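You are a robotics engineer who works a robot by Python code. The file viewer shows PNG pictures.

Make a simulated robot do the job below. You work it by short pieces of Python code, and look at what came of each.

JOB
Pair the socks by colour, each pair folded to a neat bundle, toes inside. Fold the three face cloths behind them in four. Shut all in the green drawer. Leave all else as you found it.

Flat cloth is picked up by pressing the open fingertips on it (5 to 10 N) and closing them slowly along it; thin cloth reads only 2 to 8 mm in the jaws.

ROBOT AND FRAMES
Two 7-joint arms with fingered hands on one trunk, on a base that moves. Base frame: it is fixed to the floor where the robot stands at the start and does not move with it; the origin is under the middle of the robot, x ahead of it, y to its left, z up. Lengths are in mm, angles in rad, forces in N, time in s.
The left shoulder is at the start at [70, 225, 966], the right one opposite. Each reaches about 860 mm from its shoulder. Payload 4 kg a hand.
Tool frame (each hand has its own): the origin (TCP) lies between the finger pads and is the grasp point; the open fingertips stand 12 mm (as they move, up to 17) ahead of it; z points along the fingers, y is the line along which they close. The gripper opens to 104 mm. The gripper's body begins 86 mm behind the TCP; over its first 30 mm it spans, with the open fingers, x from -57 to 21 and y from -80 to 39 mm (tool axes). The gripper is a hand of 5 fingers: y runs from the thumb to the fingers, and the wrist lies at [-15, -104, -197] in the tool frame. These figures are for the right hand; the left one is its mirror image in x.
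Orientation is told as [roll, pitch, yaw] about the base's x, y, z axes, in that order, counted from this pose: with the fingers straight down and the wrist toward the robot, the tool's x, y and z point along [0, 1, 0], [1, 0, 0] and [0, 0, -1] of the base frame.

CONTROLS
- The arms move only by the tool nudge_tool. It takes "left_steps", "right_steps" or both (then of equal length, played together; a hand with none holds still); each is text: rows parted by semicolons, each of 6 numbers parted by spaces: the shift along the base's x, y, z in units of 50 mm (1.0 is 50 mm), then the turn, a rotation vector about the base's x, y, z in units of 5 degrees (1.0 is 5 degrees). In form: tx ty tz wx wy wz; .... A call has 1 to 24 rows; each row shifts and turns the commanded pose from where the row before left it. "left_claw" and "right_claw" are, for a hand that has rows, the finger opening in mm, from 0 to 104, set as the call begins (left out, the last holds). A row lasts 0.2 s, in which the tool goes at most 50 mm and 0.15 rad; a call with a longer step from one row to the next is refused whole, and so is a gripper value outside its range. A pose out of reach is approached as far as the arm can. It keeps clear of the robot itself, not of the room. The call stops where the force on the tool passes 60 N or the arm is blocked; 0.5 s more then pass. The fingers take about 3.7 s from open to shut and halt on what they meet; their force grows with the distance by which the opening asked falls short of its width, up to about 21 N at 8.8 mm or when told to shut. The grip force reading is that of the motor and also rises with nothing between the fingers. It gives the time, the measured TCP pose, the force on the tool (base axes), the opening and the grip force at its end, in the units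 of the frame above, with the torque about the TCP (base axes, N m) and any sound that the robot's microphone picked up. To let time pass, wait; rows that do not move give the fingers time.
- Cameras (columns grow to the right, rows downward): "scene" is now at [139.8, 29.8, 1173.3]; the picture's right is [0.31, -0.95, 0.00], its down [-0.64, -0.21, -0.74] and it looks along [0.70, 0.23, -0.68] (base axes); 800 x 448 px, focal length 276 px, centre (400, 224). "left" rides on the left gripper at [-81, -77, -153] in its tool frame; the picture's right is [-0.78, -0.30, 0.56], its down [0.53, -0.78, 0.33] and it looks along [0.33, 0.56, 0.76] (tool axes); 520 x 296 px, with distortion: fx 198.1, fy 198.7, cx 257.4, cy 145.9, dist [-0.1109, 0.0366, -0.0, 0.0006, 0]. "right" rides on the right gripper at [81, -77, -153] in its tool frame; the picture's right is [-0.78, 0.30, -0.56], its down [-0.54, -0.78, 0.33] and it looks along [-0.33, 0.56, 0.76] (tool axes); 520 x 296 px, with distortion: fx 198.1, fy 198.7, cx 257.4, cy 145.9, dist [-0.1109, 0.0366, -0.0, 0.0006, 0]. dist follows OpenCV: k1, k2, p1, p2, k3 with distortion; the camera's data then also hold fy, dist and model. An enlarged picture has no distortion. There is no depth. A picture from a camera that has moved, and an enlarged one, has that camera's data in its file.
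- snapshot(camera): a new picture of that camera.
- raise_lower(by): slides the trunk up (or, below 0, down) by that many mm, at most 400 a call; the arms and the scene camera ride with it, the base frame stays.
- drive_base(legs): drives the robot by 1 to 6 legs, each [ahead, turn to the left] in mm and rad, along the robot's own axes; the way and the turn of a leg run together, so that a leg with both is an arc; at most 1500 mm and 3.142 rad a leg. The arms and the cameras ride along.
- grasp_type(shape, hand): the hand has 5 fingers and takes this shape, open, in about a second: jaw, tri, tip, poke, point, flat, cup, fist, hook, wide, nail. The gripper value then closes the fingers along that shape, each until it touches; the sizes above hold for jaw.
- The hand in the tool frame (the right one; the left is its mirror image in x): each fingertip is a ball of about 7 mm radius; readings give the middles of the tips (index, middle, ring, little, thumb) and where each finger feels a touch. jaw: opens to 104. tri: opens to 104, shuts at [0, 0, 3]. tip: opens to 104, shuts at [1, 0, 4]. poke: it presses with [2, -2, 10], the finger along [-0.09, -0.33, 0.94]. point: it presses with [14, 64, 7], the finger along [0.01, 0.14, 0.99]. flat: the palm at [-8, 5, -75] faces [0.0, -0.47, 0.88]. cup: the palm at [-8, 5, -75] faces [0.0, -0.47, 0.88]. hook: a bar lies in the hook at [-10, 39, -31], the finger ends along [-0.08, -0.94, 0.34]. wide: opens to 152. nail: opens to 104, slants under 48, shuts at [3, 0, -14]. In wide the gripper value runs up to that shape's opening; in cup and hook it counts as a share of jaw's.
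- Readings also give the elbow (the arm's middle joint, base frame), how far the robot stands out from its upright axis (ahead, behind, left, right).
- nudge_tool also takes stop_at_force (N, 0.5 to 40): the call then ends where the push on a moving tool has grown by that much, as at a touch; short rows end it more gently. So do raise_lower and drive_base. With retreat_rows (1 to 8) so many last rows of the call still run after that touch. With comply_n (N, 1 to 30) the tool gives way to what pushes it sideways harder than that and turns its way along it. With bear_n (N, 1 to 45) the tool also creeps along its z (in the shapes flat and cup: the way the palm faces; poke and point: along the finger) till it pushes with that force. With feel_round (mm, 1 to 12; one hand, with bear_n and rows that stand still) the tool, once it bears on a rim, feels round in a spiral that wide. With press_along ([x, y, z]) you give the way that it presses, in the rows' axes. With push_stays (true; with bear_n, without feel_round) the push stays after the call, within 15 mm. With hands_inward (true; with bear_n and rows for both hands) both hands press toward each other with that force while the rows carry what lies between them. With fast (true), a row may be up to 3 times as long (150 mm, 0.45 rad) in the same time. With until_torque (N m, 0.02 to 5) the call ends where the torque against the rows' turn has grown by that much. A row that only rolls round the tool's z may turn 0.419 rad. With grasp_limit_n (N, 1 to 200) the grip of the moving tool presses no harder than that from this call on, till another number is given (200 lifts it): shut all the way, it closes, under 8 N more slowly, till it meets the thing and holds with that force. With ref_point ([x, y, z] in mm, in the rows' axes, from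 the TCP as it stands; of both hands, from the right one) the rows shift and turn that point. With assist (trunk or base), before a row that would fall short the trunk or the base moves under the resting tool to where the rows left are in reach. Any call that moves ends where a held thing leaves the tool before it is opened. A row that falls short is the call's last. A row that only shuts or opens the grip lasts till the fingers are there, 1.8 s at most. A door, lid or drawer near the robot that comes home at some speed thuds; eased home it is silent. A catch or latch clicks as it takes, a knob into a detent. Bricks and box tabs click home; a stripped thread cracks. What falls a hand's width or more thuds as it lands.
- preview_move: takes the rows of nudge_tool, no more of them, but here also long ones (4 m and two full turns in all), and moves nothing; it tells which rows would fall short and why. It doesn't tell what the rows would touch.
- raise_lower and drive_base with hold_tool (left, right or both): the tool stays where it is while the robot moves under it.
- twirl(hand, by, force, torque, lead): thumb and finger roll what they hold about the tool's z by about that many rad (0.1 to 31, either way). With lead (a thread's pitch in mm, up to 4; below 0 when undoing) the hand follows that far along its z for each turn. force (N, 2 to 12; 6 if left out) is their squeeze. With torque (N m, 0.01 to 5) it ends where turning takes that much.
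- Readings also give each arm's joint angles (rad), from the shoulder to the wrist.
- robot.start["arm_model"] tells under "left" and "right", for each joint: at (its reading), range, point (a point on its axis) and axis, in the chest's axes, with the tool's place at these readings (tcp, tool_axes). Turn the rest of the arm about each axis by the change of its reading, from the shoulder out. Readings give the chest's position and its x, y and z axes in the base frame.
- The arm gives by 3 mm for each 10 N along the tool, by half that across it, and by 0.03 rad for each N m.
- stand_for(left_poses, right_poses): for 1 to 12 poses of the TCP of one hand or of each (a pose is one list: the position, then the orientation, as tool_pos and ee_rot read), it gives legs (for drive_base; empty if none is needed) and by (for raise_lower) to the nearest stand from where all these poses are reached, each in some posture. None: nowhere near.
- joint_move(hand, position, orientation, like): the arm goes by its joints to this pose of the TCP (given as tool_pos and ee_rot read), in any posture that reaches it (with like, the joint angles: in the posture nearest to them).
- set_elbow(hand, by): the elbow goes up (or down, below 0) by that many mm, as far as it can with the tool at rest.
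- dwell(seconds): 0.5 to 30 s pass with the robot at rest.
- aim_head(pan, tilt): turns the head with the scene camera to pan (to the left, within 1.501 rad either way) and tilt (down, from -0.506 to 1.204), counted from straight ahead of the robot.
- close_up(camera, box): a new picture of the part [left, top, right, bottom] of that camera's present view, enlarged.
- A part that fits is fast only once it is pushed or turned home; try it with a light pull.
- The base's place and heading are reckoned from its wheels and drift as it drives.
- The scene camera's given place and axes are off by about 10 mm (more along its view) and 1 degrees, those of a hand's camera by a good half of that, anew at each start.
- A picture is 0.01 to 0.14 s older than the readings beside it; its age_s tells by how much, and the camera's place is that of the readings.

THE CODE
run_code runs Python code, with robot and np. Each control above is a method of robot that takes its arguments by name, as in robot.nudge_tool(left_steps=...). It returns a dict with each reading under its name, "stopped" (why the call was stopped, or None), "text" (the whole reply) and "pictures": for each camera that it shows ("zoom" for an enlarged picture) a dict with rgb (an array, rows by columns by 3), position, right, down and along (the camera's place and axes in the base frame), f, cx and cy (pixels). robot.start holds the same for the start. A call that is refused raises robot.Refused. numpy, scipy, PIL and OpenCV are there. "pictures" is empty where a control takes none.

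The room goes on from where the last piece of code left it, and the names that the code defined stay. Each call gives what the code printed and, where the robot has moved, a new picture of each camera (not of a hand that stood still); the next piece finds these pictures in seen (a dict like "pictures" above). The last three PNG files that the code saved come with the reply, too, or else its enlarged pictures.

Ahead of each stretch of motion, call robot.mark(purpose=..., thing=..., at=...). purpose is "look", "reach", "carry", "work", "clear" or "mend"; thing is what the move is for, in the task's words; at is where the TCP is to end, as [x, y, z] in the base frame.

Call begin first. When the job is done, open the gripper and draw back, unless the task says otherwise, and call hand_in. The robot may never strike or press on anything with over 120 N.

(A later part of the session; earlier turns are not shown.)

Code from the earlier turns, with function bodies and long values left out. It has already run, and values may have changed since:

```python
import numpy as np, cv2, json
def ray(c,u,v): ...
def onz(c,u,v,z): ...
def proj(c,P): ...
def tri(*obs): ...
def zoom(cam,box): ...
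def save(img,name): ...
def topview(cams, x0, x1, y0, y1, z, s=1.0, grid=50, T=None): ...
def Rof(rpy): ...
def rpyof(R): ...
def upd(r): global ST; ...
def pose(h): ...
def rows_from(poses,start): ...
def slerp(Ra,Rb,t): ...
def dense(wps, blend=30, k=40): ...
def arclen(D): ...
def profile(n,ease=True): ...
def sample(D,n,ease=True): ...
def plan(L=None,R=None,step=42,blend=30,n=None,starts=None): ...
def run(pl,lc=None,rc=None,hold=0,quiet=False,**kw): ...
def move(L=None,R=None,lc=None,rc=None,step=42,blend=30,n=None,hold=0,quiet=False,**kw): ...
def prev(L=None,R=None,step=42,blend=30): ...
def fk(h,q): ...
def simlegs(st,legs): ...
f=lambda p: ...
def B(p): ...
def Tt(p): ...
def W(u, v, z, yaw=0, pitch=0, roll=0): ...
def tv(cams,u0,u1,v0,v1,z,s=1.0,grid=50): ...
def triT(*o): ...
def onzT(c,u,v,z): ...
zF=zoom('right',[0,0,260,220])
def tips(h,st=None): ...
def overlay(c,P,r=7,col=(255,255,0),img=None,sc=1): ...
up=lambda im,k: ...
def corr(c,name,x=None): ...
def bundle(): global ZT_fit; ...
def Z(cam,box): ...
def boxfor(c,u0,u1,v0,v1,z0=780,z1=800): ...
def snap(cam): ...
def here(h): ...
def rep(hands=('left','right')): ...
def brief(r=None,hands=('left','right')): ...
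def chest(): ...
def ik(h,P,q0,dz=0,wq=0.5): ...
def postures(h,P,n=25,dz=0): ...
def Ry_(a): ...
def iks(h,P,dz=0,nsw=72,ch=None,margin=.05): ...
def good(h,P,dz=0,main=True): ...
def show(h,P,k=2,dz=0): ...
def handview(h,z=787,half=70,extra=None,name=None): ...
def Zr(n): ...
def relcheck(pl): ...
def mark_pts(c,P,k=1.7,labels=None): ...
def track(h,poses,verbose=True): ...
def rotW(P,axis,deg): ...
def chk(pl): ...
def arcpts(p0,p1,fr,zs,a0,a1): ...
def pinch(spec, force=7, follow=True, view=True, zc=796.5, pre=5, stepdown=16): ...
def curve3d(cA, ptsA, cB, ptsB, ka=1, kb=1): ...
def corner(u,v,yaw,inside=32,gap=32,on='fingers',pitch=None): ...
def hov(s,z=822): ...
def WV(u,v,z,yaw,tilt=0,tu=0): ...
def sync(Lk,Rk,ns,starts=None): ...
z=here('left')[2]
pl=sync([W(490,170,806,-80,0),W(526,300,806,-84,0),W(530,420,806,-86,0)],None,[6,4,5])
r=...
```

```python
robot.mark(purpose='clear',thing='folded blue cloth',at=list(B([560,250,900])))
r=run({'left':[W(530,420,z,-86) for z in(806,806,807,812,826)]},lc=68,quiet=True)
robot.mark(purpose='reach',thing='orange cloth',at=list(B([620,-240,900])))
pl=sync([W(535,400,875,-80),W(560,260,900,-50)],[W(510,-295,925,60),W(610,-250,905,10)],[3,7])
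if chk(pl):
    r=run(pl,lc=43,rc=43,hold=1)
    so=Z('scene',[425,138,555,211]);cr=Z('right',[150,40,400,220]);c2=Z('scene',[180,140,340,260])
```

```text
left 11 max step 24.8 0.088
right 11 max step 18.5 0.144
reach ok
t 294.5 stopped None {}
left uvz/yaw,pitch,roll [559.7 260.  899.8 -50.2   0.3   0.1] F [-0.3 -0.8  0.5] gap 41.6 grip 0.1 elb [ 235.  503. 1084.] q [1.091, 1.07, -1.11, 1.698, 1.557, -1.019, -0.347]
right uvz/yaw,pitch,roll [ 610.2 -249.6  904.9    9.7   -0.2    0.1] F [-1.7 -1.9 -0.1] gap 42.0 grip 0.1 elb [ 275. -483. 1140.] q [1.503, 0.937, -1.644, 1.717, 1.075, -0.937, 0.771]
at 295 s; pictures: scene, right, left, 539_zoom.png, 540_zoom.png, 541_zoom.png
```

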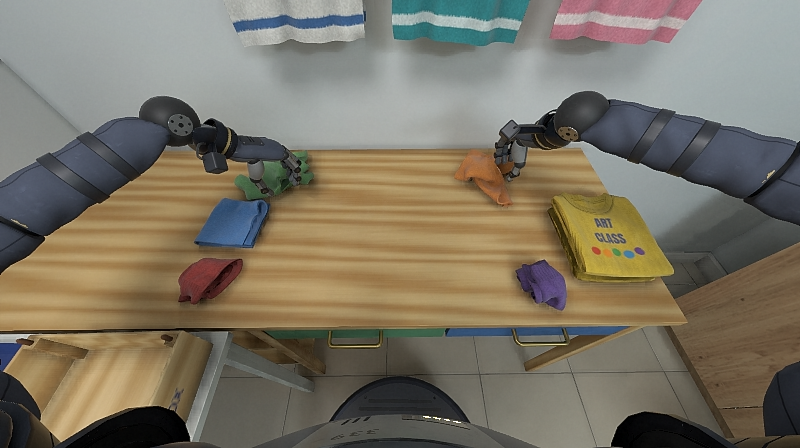

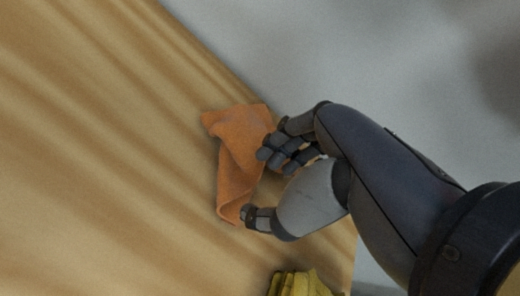

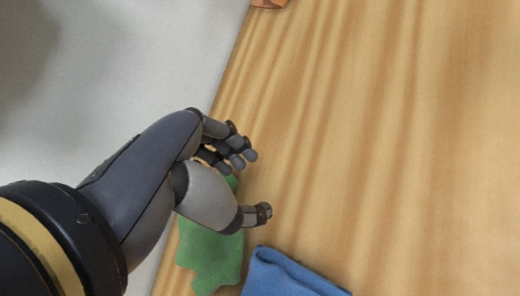

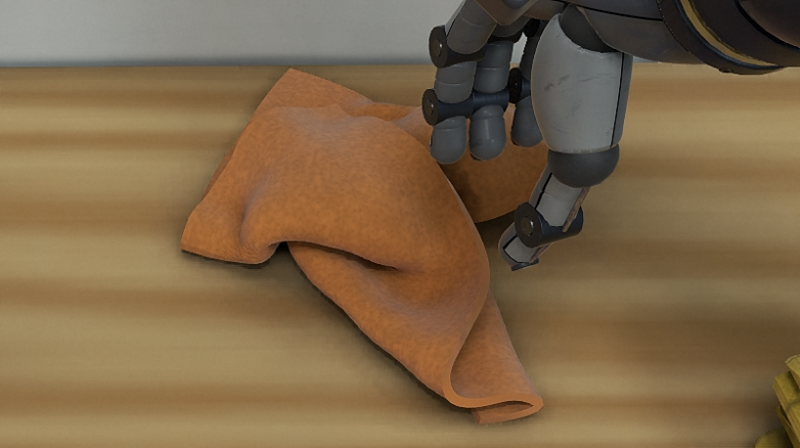

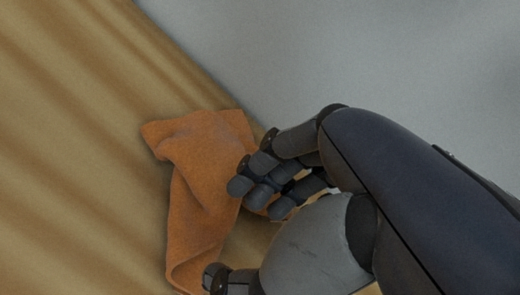

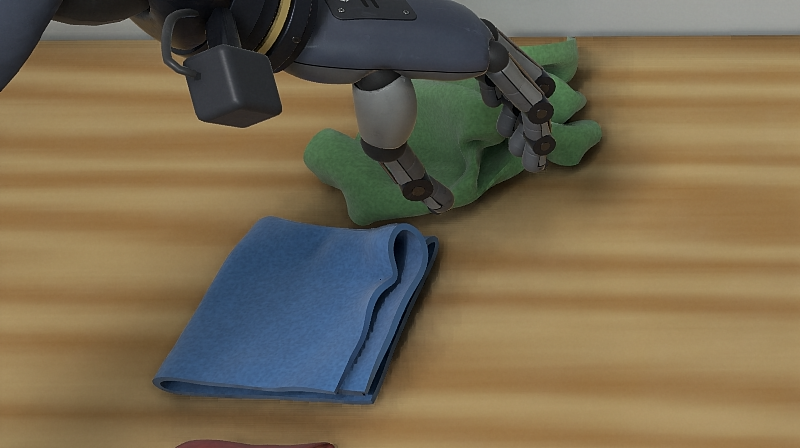

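```python
cr=Z('right',[185,90,300,160]);s1=Z('scene',[448,145,508,185]);cr2=Z('right',[200,170,290,235])
save(np.vstack([cv2.resize(cr['rgb'],(900,510),interpolation=cv2.INTER_CUBIC),cv2.resize(s1['rgb'],(900,504),interpolation=cv2.INTER_CUBIC)]),'a.png');save(up(cr2['rgb'],1.5),'b.png')
```

```text
at 295 s; pictures: a.png, b.png
```

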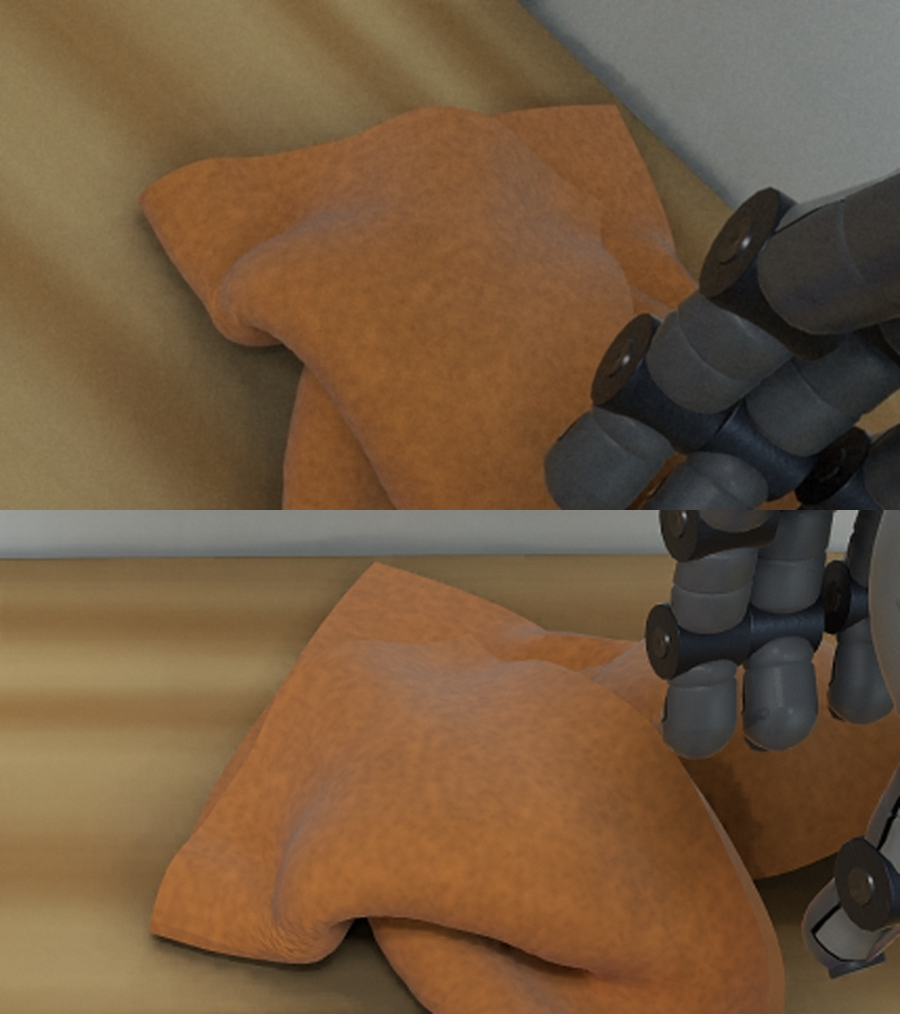

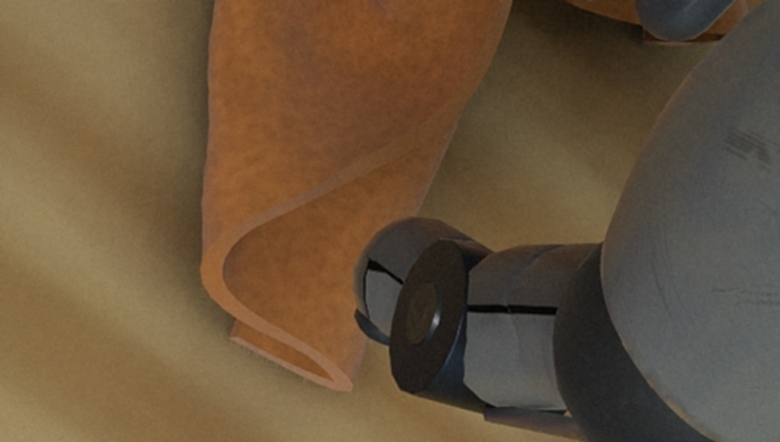

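```python
s2=Z('scene',[470,155,530,212]);cr3=Z('right',[205,130,295,235])
save(s2['rgb'],'a.png');save(up(cr3['rgb'],2),'b.png')
```

```text
at 295 s; pictures: a.png, b.png
```

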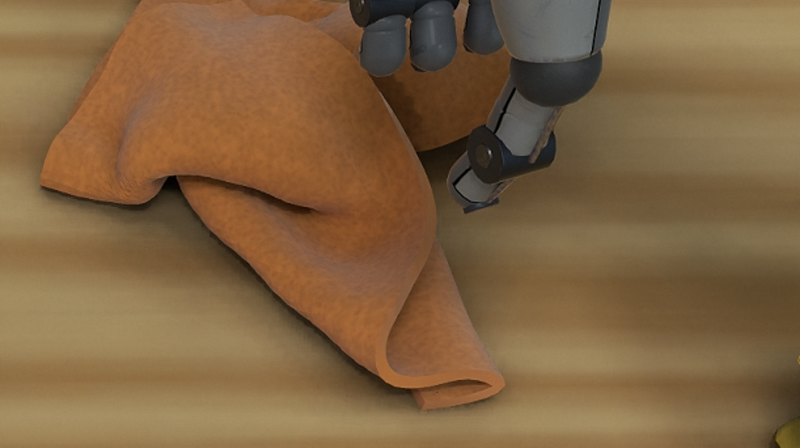

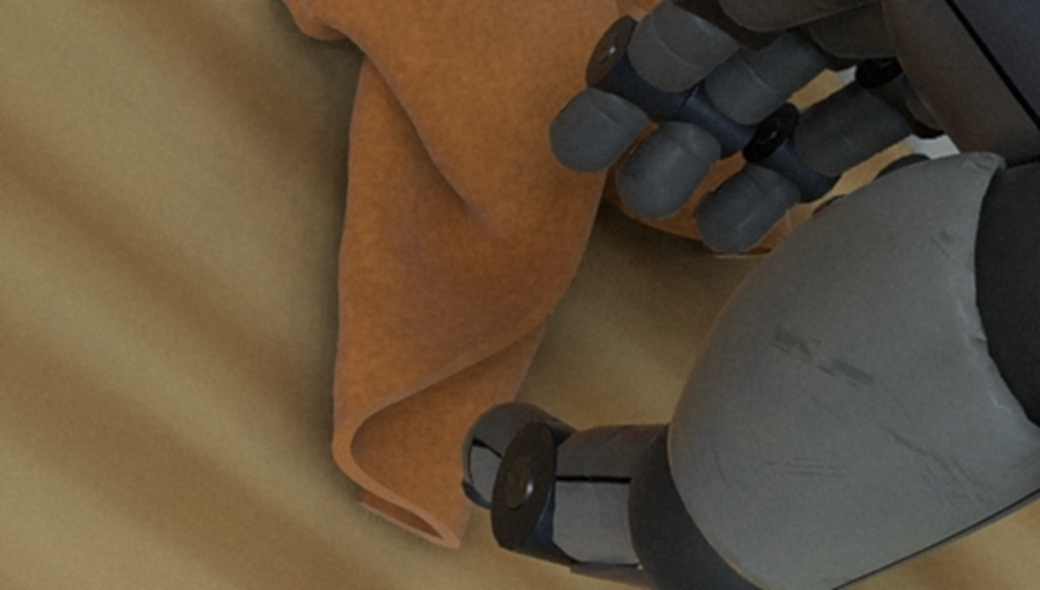

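```python
cF=corr(zF,'right')
crop=zF['rgb'][25:155,215:340];save(cv2.resize(crop,None,fx=7,fy=7,interpolation=cv2.INTER_CUBIC),'a.png')
for (a,b) in [(380,355),(400,305),(425,255),(433,215),(420,165),(395,115),(360,60)]:
    o,d=ray(s2,a,b);Pz=[o+d*(z-o[2])/d[2] for z in(790,810,830,850)]
    print((a,b),[tuple(((proj(cF,p)[0]-[215,25])*7).round().astype(int)) for p in Pz],Tt(Pz[1]).round(),Tt(Pz[2]).round())
```

```text
(380, 355) [(np.int64(296), np.int64(697)), (np.int64(234), np.int64(667)), (np.int64(161), np.int64(630)), (np.int64(75), np.int64(588))] [ 593. -255.  810.] [ 576. -246.  830.]
(400, 305) [(np.int64(394), np.int64(669)), (np.int64(338), np.int64(639)), (np.int64(272), np.int64(603)), (np.int64(195), np.int64(561))] [ 615. -267.  810.] [ 597. -257.  830.]
(425, 255) [(np.int64(493), np.int64(647)), (np.int64(443), np.int64(617)), (np.int64(385), np.int64(582)), (np.int64(317), np.int64(541))] [ 638. -280.  810.] [ 619. -270.  830.]
(433, 215) [(np.int64(554), np.int64(619)), (np.int64(508), np.int64(589)), (np.int64(454), np.int64(554)), (np.int64(391), np.int64(514))] [ 657. -287.  810.] [ 637. -277.  830.]
(420, 165) [(np.int64(601), np.int64(564)), (np.int64(557), np.int64(534)), (np.int64(508), np.int64(498)), (np.int64(449), np.int64(456))] [ 681. -288.  810.] [ 660. -278.  830.]
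(395, 115) [(np.int64(632), np.int64(500)), (np.int64(591), np.int64(468)), (np.int64(544), np.int64(431)), (np.int64(489), np.int64(388))] [ 706. -285.  810.] [ 685. -275.  830.]
(360, 60) [(np.int64(656), np.int64(423)), (np.int64(618), np.int64(390)), (np.int64(573), np.int64(351)), (np.int64(521), np.int64(307))] [ 735. -279.  810.] [ 713. -268.  830.]
at 295 s; pictures: a.png
```

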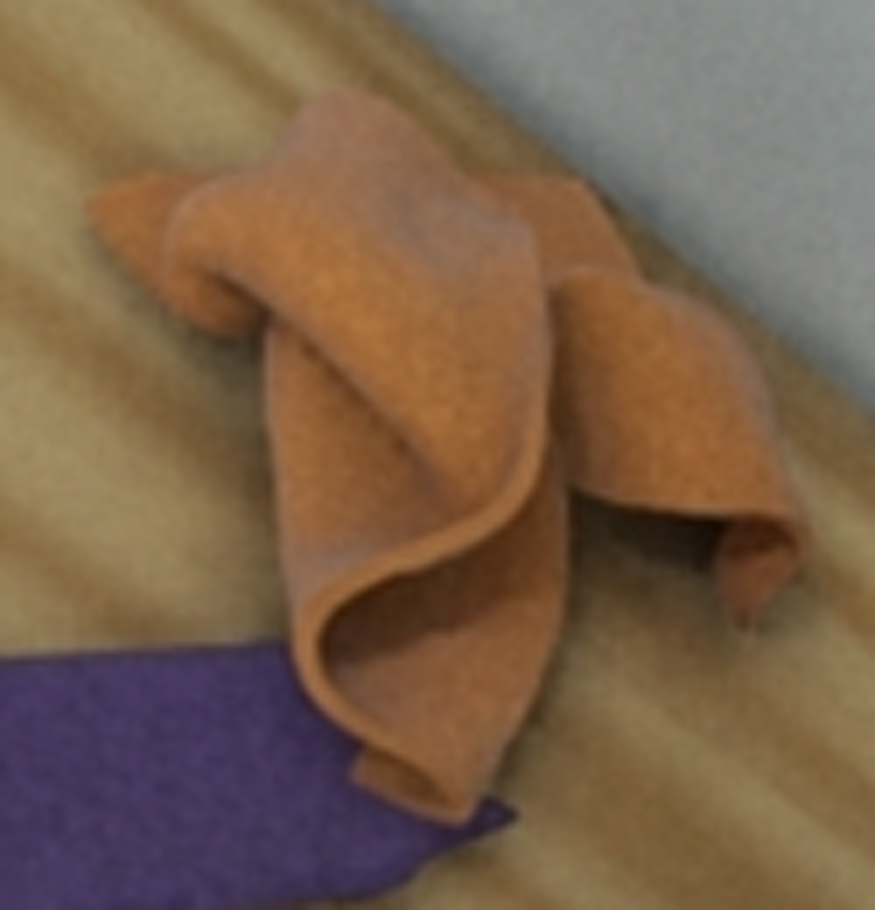

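```python
robot.mark(purpose='reach',thing='orange cloth edge',at=list(B([643,-268,830])))
pl=plan(R=[W(640,-285,872,75,-22),W(643,-284,834,90,-30),W(643,-268,830,90,-30)],step=42,blend=14)
track('right',pl['right'][2::4])
if chk(pl):
    r=run(pl,rc=34,hold=1)
    cr=Z('right',[180,110,340,250]);s2=Z('scene',[460,145,540,212])
```

```text
[ 618. -259.  896.] [ 1.39  1.   -1.54  1.63  1.35 -0.71  0.23] dq 0.54 mg 1.0 elb [ 262. -492.  -35.]
[ 630. -273.  883.] [ 1.13  0.94 -1.21  1.3   2.01 -0.84 -0.87] dq 1.11 mg 0.85 elb [ 263. -480.  -83.]
[ 641. -285.  863.] [ 1.15  0.65 -1.09  0.63  2.28 -1.4  -1.64] dq 0.76 mg 0.58 elb [ 323. -411. -104.]
right 14 max step 15.4 0.12
['right hand would fall short: row 12, 13 (row 12: the arm is stretched; short by 3.0 mm and 0.017 rad; the last pose is in reach with the trunk moved by -150.0 mm; with assist the robot looks for a place from which the rows are in reach)']
at 295 s; pictures: scene
```

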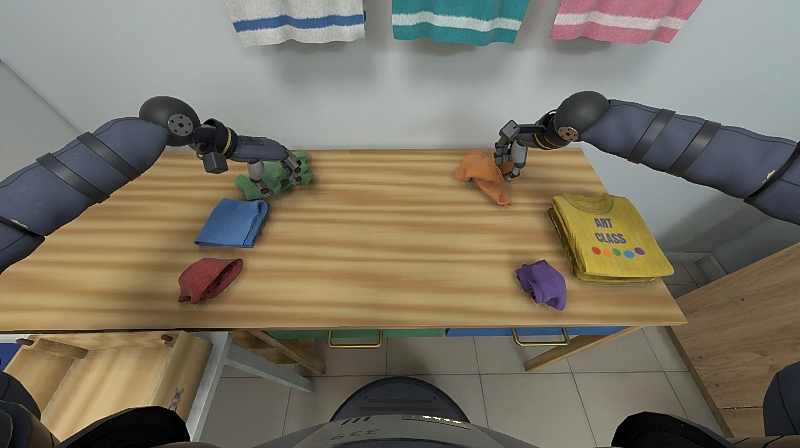

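```python
pl=plan(R=[W(634,-284,872,60,-22),W(636,-283,834,72,-30),W(641,-268,830,72,-30)],step=40,blend=14)
if chk(pl):
    r=run(pl,rc=34,hold=1)
    cr=Z('right',[180,110,340,250]);s2=Z('scene',[460,145,540,212])
```

```text
right 12 max step 17.4 0.115
reach ok
t 297.3 stopped None {}
right uvz/yaw,pitch,roll [ 641.  -267.7  830.    72.1  -30.1   -0.1] F [-0.1 -2.4  0.2] gap 33.1 grip 0.1 elb [ 297. -427. 1028.] q [1.038, 0.695, -1.122, 0.735, 2.461, -1.216, -1.688]
at 297 s; pictures: scene, right, 552_zoom.png, 553_zoom.png
```

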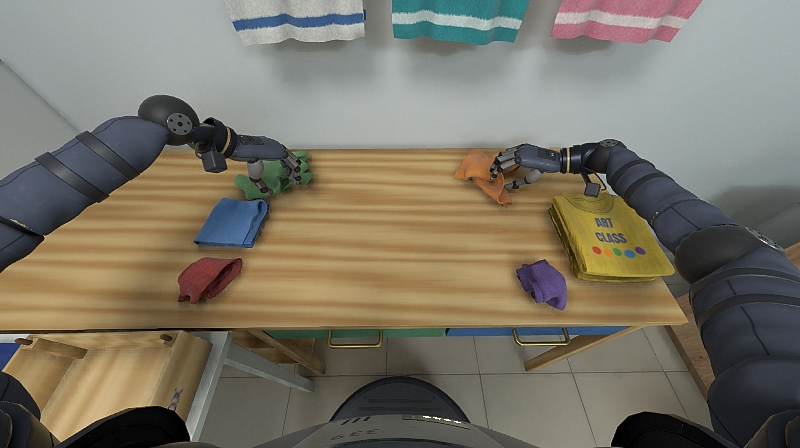

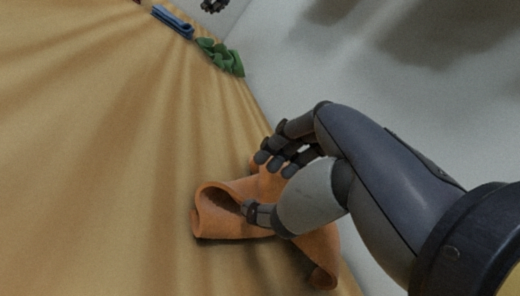

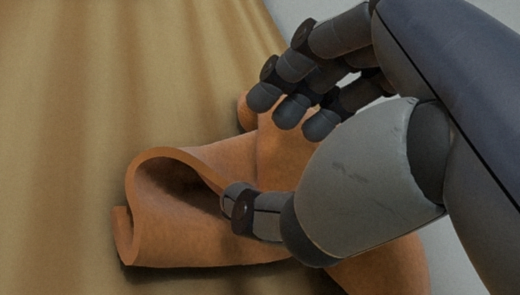

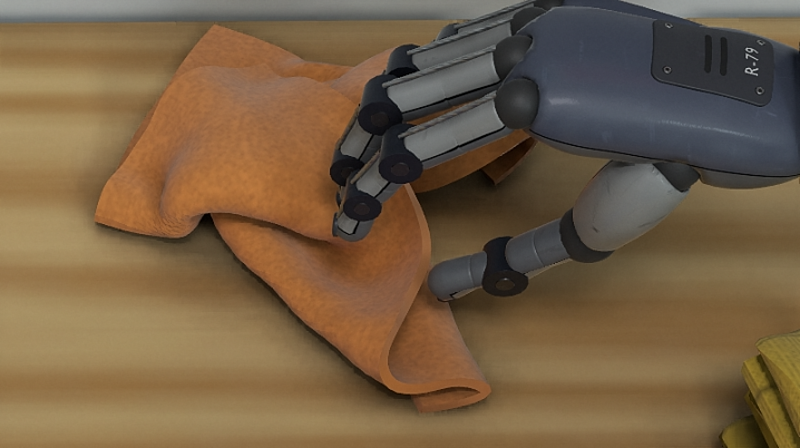

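```python
e=curve3d(cr,[(135,165),(155,151),(180,154),(200,168),(215,182),(224,192)],s2,[(400,388),(386,370),(392,340),(410,300),(425,265),(426,235),(415,200)])
print(Tt(tips('right')).round())
```

```text
[ 598.8 -263.7  795.9] [0.0, 0.0] at 0.55
[ 603.7 -261.   804.3] [0.0, 0.0] at 1.52
[ 612.4 -264.5  810. ] [0.1, 0.1] at 2.3
[ 621.7 -269.7  810.3] [0.0, 0.0] at 2.75
[ 629.9 -274.2  809.1] [0.1, 0.1] at 3.1
[ 635.4 -277.2  807.4] [0.1, 0.1] at 3.3
[[ 643. -244.  838.]
 [ 659. -249.  839.]
 [ 673. -255.  843.]
 [ 687. -264.  854.]
 [ 634. -287.  815.]]
at 297 s; pictures: none, as the robot has not moved
```

```python
r=run(sync(None,[W(641,-269,816,72,-30)],[3]),quiet=True)
pl={'right':[W(641+.31*d,-269+.95*d,z,72,-30) for d,z in[(3,815.5),(6,815),(8,814),(10,813),(11,812.5),(11,812),(11,812),(11,812)]]}
r=run(pl,rc=0);t=np.array(r['right_fingertips']);print(t.tolist(),np.linalg.norm(t[0]-t[4]),np.linalg.norm(t[1]-t[4]))
cr=Z('right',[180,110,340,250]);s2=Z('scene',[460,145,540,212])
```

```text
t 300.3 stopped None {}
right uvz/yaw,pitch,roll [ 644.6 -258.5  812.4   72.   -30.     0. ] F [-0.7 -1.7  0. ] gap 0.0 grip 20.7 elb [ 304. -414. 1019.] q [1.025, 0.644, -1.11, 0.672, 2.449, -1.218, -1.721]
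[[7.6, 4.7, 3.7], [-11.3, -0.9, 3.7], [-26.8, 0.3, 1.4], [-42.3, 1.5, -12.0], [0.3, -3.2, 2.7]] 10.80277742064512 11.86802426691149
at 301 s; pictures: scene, right, 557_zoom.png, 558_zoom.png
```

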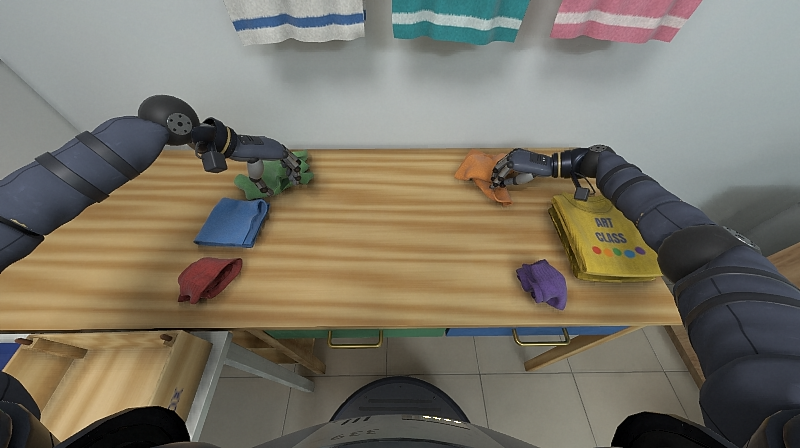

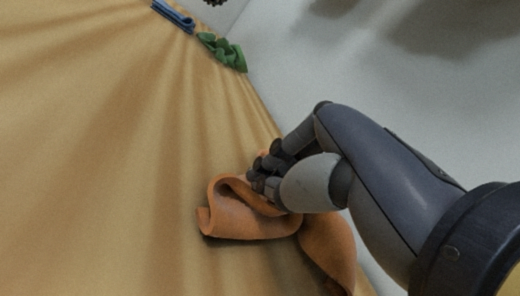

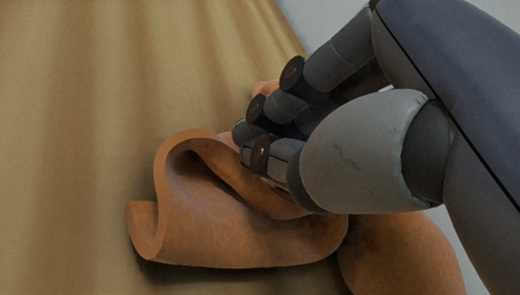

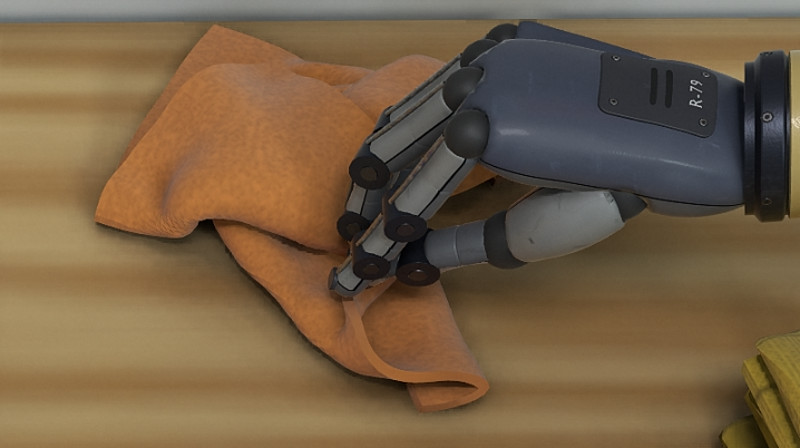

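```python
robot.mark(purpose='work',thing='orange cloth hung open',at=list(B([500,-90,1085])))
r=run(sync(None,[W(636,-254,855,72,-30)],[4]),hold=1);print(r['right_fingertips'])
cr=Z('right',[180,130,360,290]);s2=Z('scene',[455,140,545,212])
```

```text
t 301.8 stopped None {}
right uvz/yaw,pitch,roll [ 636.  -254.1  854.6   72.   -30.    -0.1] F [ 0.  -0.4 -1. ] gap 0.0 grip 2.9 elb [ 286. -441. 1033.] q [1.033, 0.752, -1.096, 0.899, 2.419, -1.15, -1.583]
[[6.6, 6.2, 5.3], [-11.4, 1.3, 3.7], [-26.6, 3.9, 0.4], [-41.8, 5.4, -11.4], [0.3, -3.2, 2.7]]
at 302 s; pictures: scene, right, 561_zoom.png, 562_zoom.png
```

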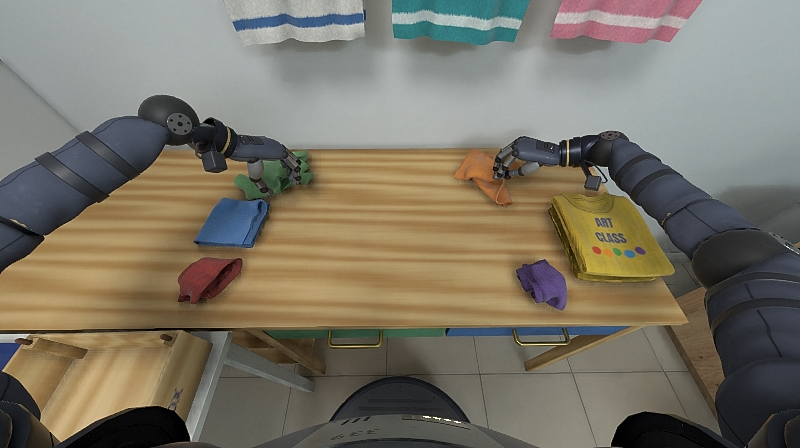

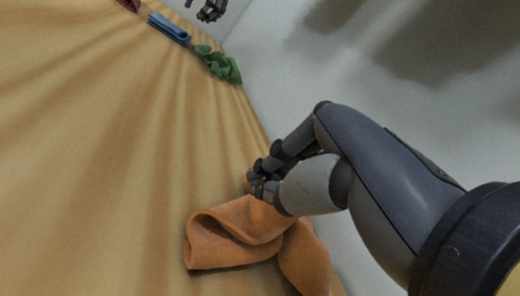

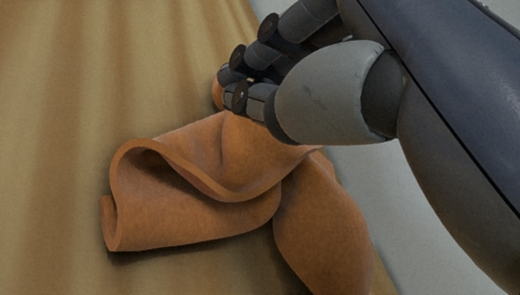

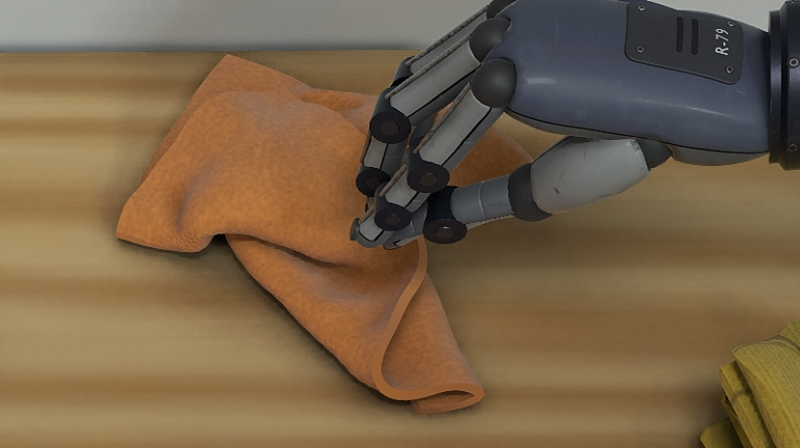

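```python
c=snap('scene');save(up(c['rgb'],1.6),'a.png')
z=Z('scene',boxfor(c,560,840,-380,-120,780,830));save(up(z['rgb'],1.5),'b.png');cO=z
r=snap('right');save(up(r['rgb'],2.2),'c.png')
print(z['rgb'].shape, here('right'),here('left'))
```

```text
(448, 800, 3) [ 636.  -254.1  854.6   72.   -30.    -0.1] [559.9 260.2 899.6 -50.2   0.3   0. ]
at 306 s; pictures: a.png, b.png, c.png
```

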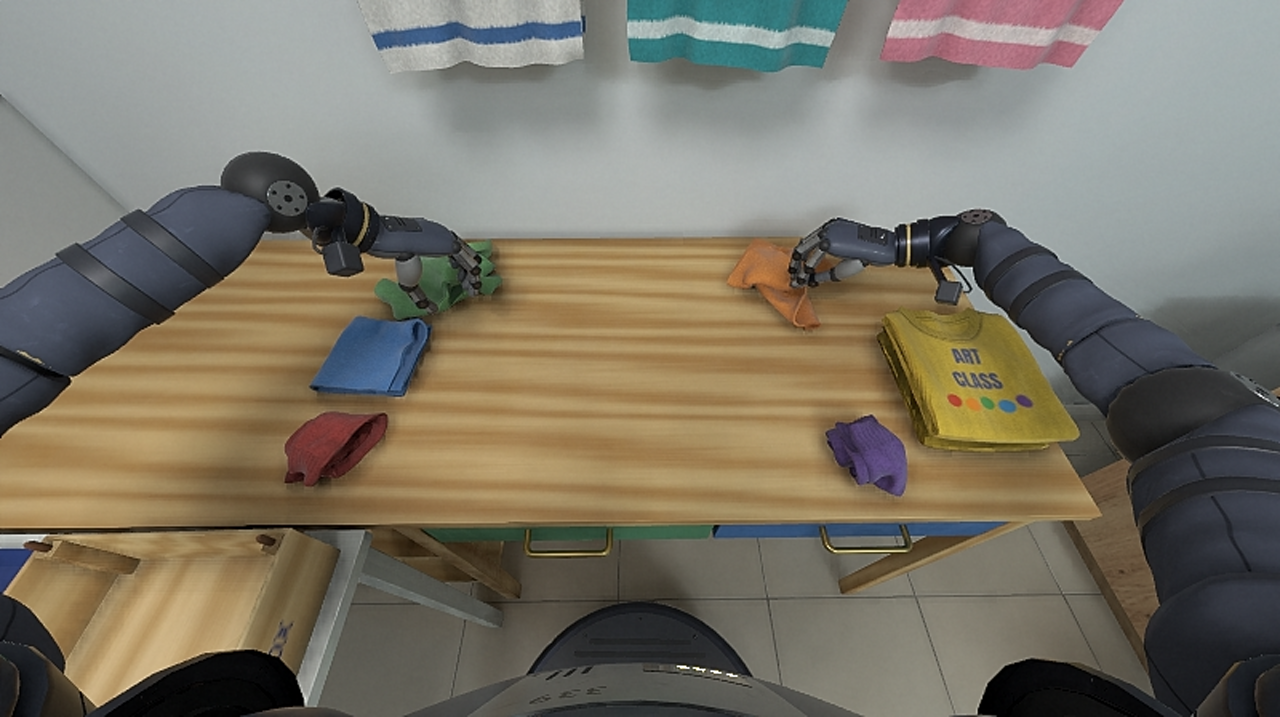

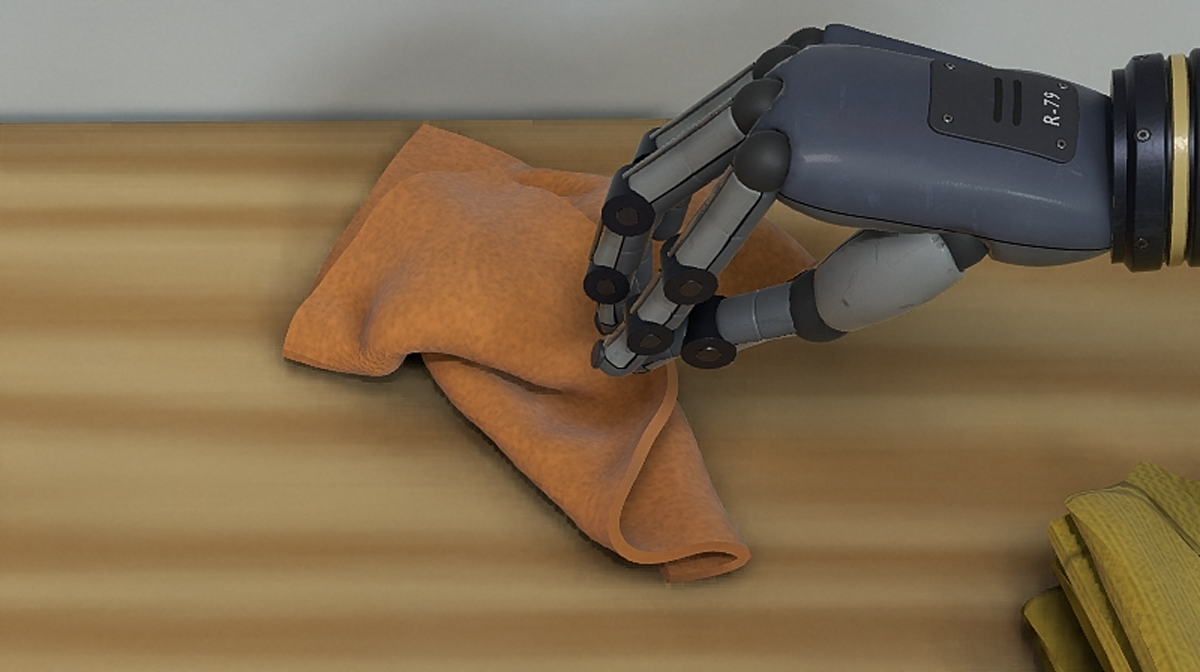

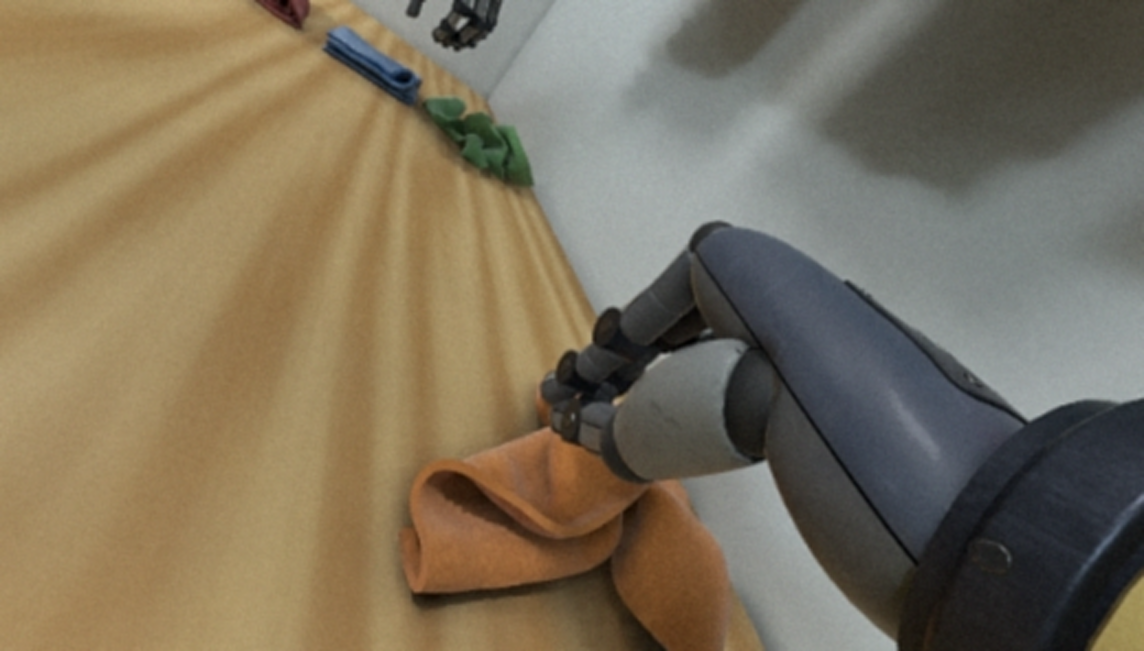

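```python
zr=Z('right',[165,180,345,296]);save(up(zr['rgb'],2.2),'a.png');print(zr['rgb'].shape)
zs=Z('scene',boxfor(c,590,720,-330,-200,780,820));save(up(zs['rgb'],1.4),'b.png');print(zs['rgb'].shape)
l=snap('left');save(up(l['rgb'],2.2),'c.png')
```

```text
(295, 520, 3)
(448, 800, 3)
at 307 s; pictures: a.png, b.png, c.png
```

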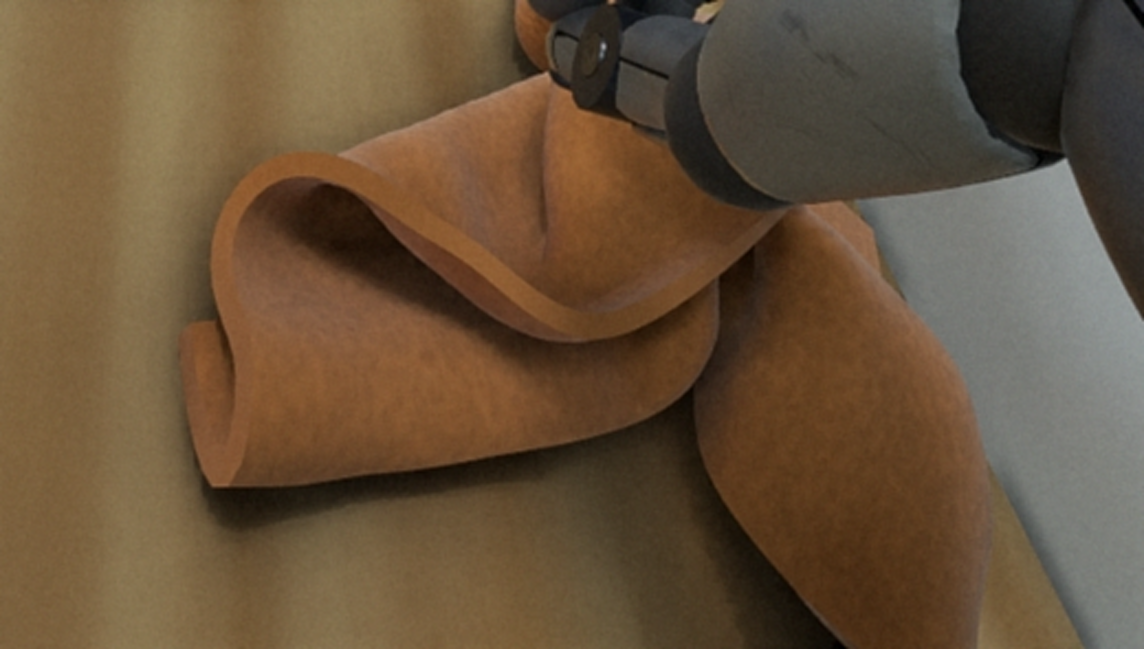

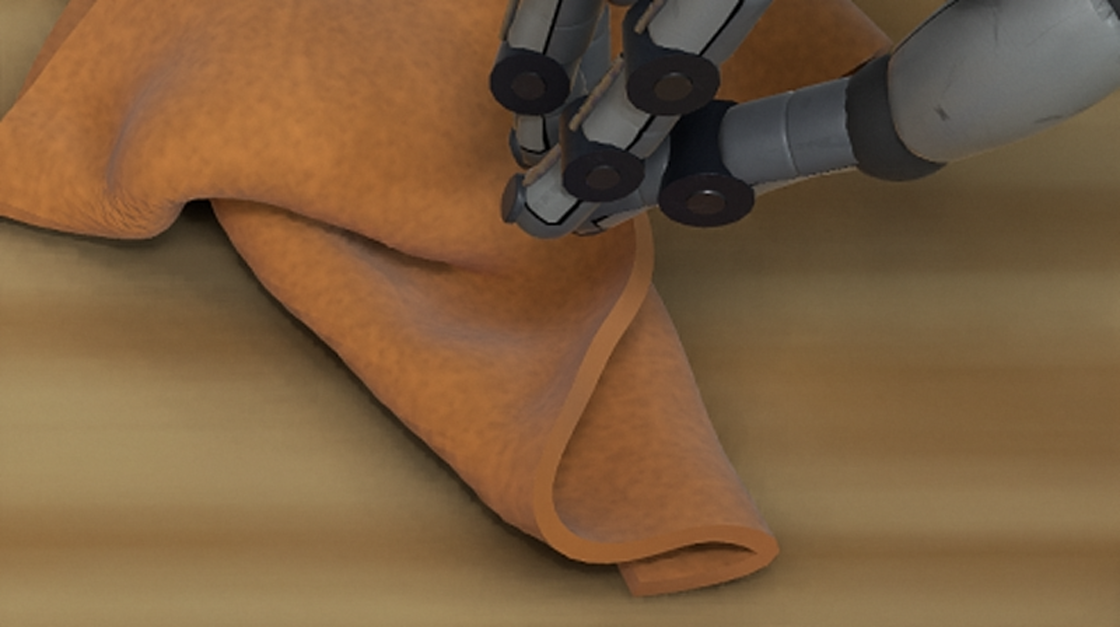

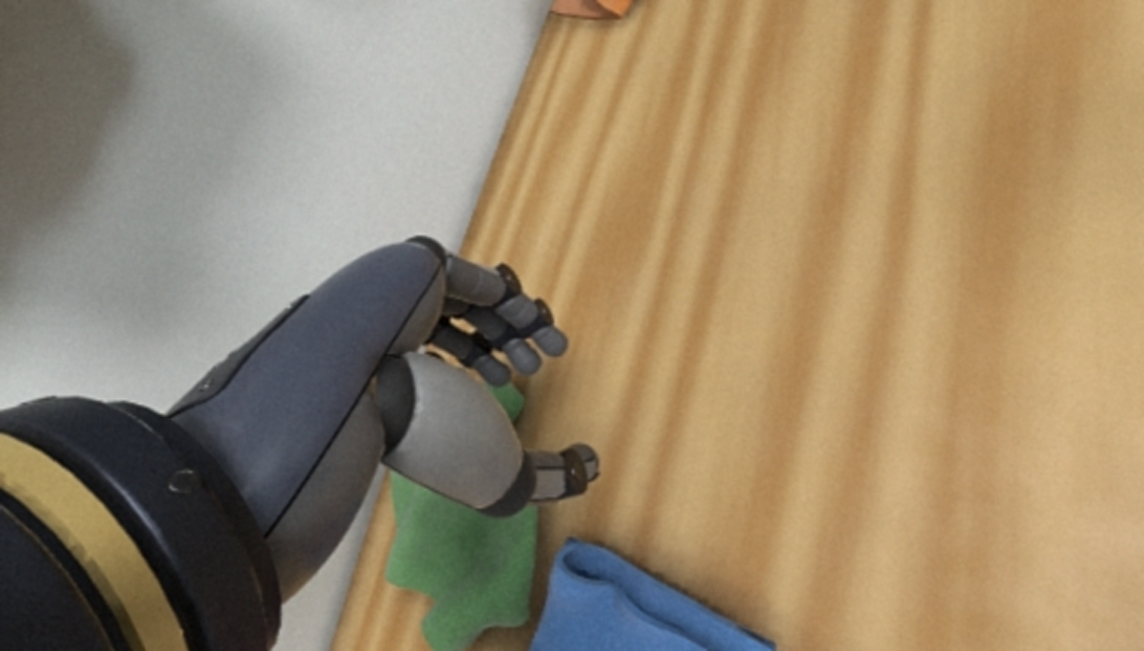

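```python
A=[(632,594),(778,552),(690,535),(600,553),(545,490),(575,400),(610,330),(643,270)]
Bp=[(182,335),(215,487),(243,380),(222,260),(290,163),(400,205),(500,280),(580,328),(680,295),(760,235)]
P=curve3d(zs,A,zr,Bp,1.4,2.2)
for p in [(530,530),(470,480),(380,400),(300,320),(220,220)]:
    print(p,onzT(zs,p[0]/1.4,p[1]/1.4,790),onzT(zs,p[0]/1.4,p[1]/1.4,797))
for p in [(750,520),(700,420),(655,290)]:
    print(p,onzT(zs,p[0]/1.4,p[1]/1.4,790))
save(tv([cO],580,840,-360,-140,792,s=3.5,grid=20),'a.png')
```

```text
[ 612.2 -288.7  758.6] [0.0, 0.0] at 0.83
[ 597.1 -304.2  789.6] [0.0, 0.0] at 1.0
[ 602.4 -288.7  788.6] [0.0, 0.0] at 2.0
[ 606.6 -275.1  778.3] [0.0, 0.0] at 2.43
[ 604.9 -257.8  799.1] [0.0, 0.0] at 3.88
[ 621.6 -265.1  806.6] [0.1, 0.1] at 4.9
[ 639.4 -275.6  807.2] [0.0, 0.0] at 5.8
[ 653.8 -284.8  809.2] [0.0, 0.0] at 6.72
(530, 530) [ 602.6 -257.   790. ] [ 596.7 -253.8  797. ]
(470, 480) [ 615.5 -247.9  790. ] [ 609.4 -244.8  797. ]
(380, 400) [ 636.8 -234.1  790. ] [ 630.4 -231.2  797. ]
(300, 320) [ 658.8 -221.9  790. ] [ 652.1 -219.1  797. ]
(220, 220) [ 687.3 -210.2  790. ] [ 680.3 -207.5  797. ]
(750, 520) [ 605.  -300.6  790. ]
(700, 420) [ 631.2 -297.   790. ]
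(655, 290) [ 666.9 -296.2  790. ]
at 307 s; pictures: a.png
```

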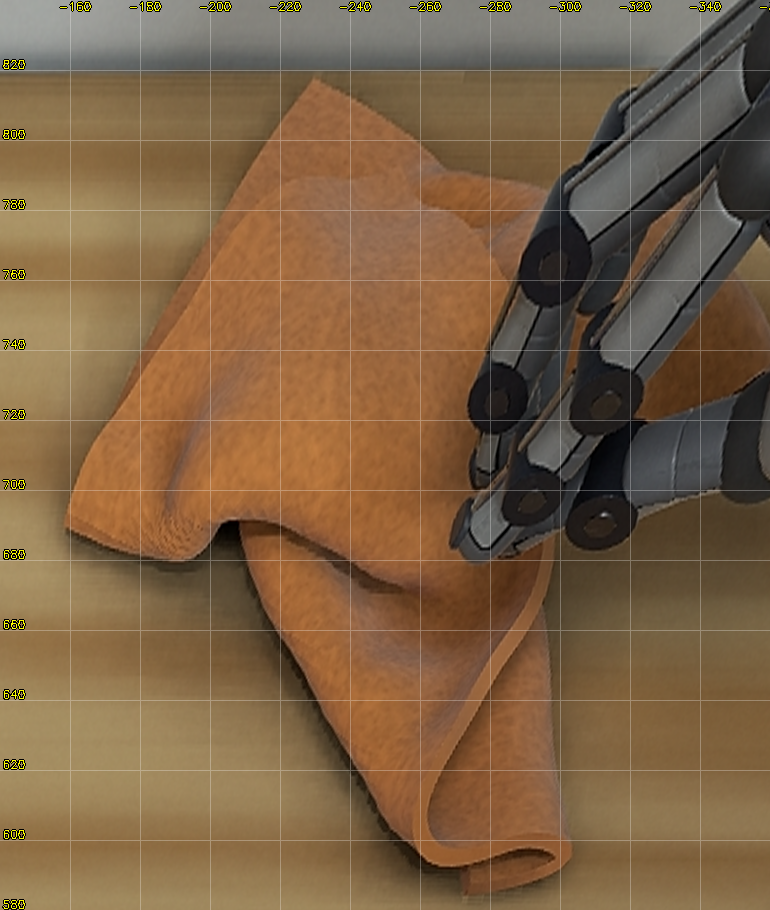

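```python
s=dict(u=622,v=-268,yaw=88,pitch=-1.5,gap=78,on=None)
robot.mark(purpose='mend',thing='orange face cloth',at=list(B([622,-268,794])))
pl=plan(R=[hov(s,832)],n=9)
if chk(pl):
    run(pl,rc=78,hold=2)
    im,zz=handview('right',z=782,half=70);save(im,'a.png');print(Tt(tips('right')).round(1))
```

```text
right 9 max step 3.9 0.073
reach ok
t 309.0 stopped None {}
right uvz/yaw,pitch,roll [ 622.3 -268.3  832.4   87.9   -1.3    0. ] F [-0.3 -0.8  0.5] gap 77.1 grip 0.1 elb [ 328. -412. 1073.] q [1.255, 0.644, -1.337, 0.848, 2.028, -1.333, -1.489]
[[ 618.3 -222.8  829.6]
 [ 635.2 -222.4  829.2]
 [ 652.1 -223.2  833. ]
 [ 666.7 -223.1  847.6]
 [ 620.5 -314.8  828.4]]
at 309 s; pictures: scene, right, a.png
```

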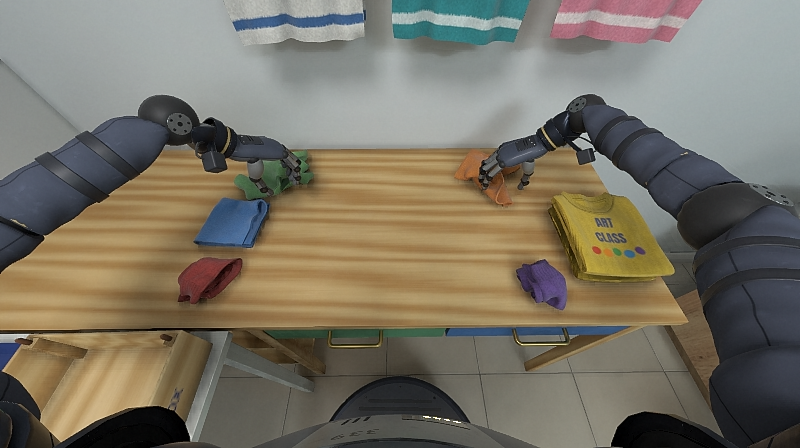

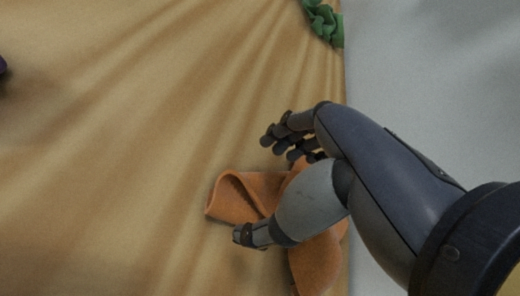

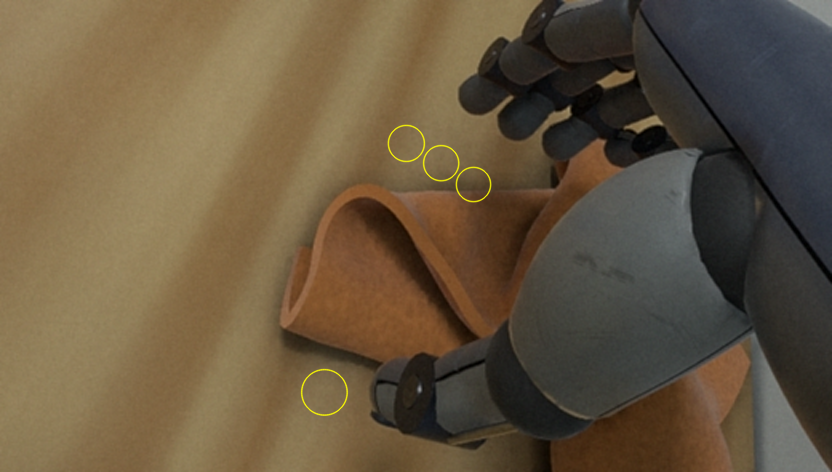

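```python
s['u']=624
robot.mark(purpose='reach',thing='orange face cloth',at=list(B([624,-268,793])))
pinch({'right':s},force=5,zc=795,pre=3)
```

```text
t 311.0 stopped None {}
right uvz/yaw,pitch,roll [ 624.1 -267.   792.5   87.9   -1.4   -0. ] F [-0.5  0.2  1.3] gap 77.1 grip 0.0 elb [ 332. -396. 1054.] q [1.196, 0.586, -1.318, 0.742, 2.018, -1.311, -1.571]
t 317.2 stopped None {'right_touch': [None, None, None, None, [5.5, -18.6, 12.2]]}
right uvz/yaw,pitch,roll [ 624.1 -267.6  792.6   87.9   -1.3   -0.2] F [-0.4 -2.   4.8] gap 0.0 grip 21.0 elb [ 332. -396. 1054.] q [1.194, 0.586, -1.316, 0.744, 2.014, -1.309, -1.571]
right [[7.3, 3.5, 4.2], [-12.7, 2.2, 4.9], [-29.0, 1.0, 1.5], [-43.2, 1.7, -11.3], [2.6, -14.7, 2.7]] idx-thumb 18.9 mid-thumb 22.9
at 317 s; pictures: scene, right, a.png
```

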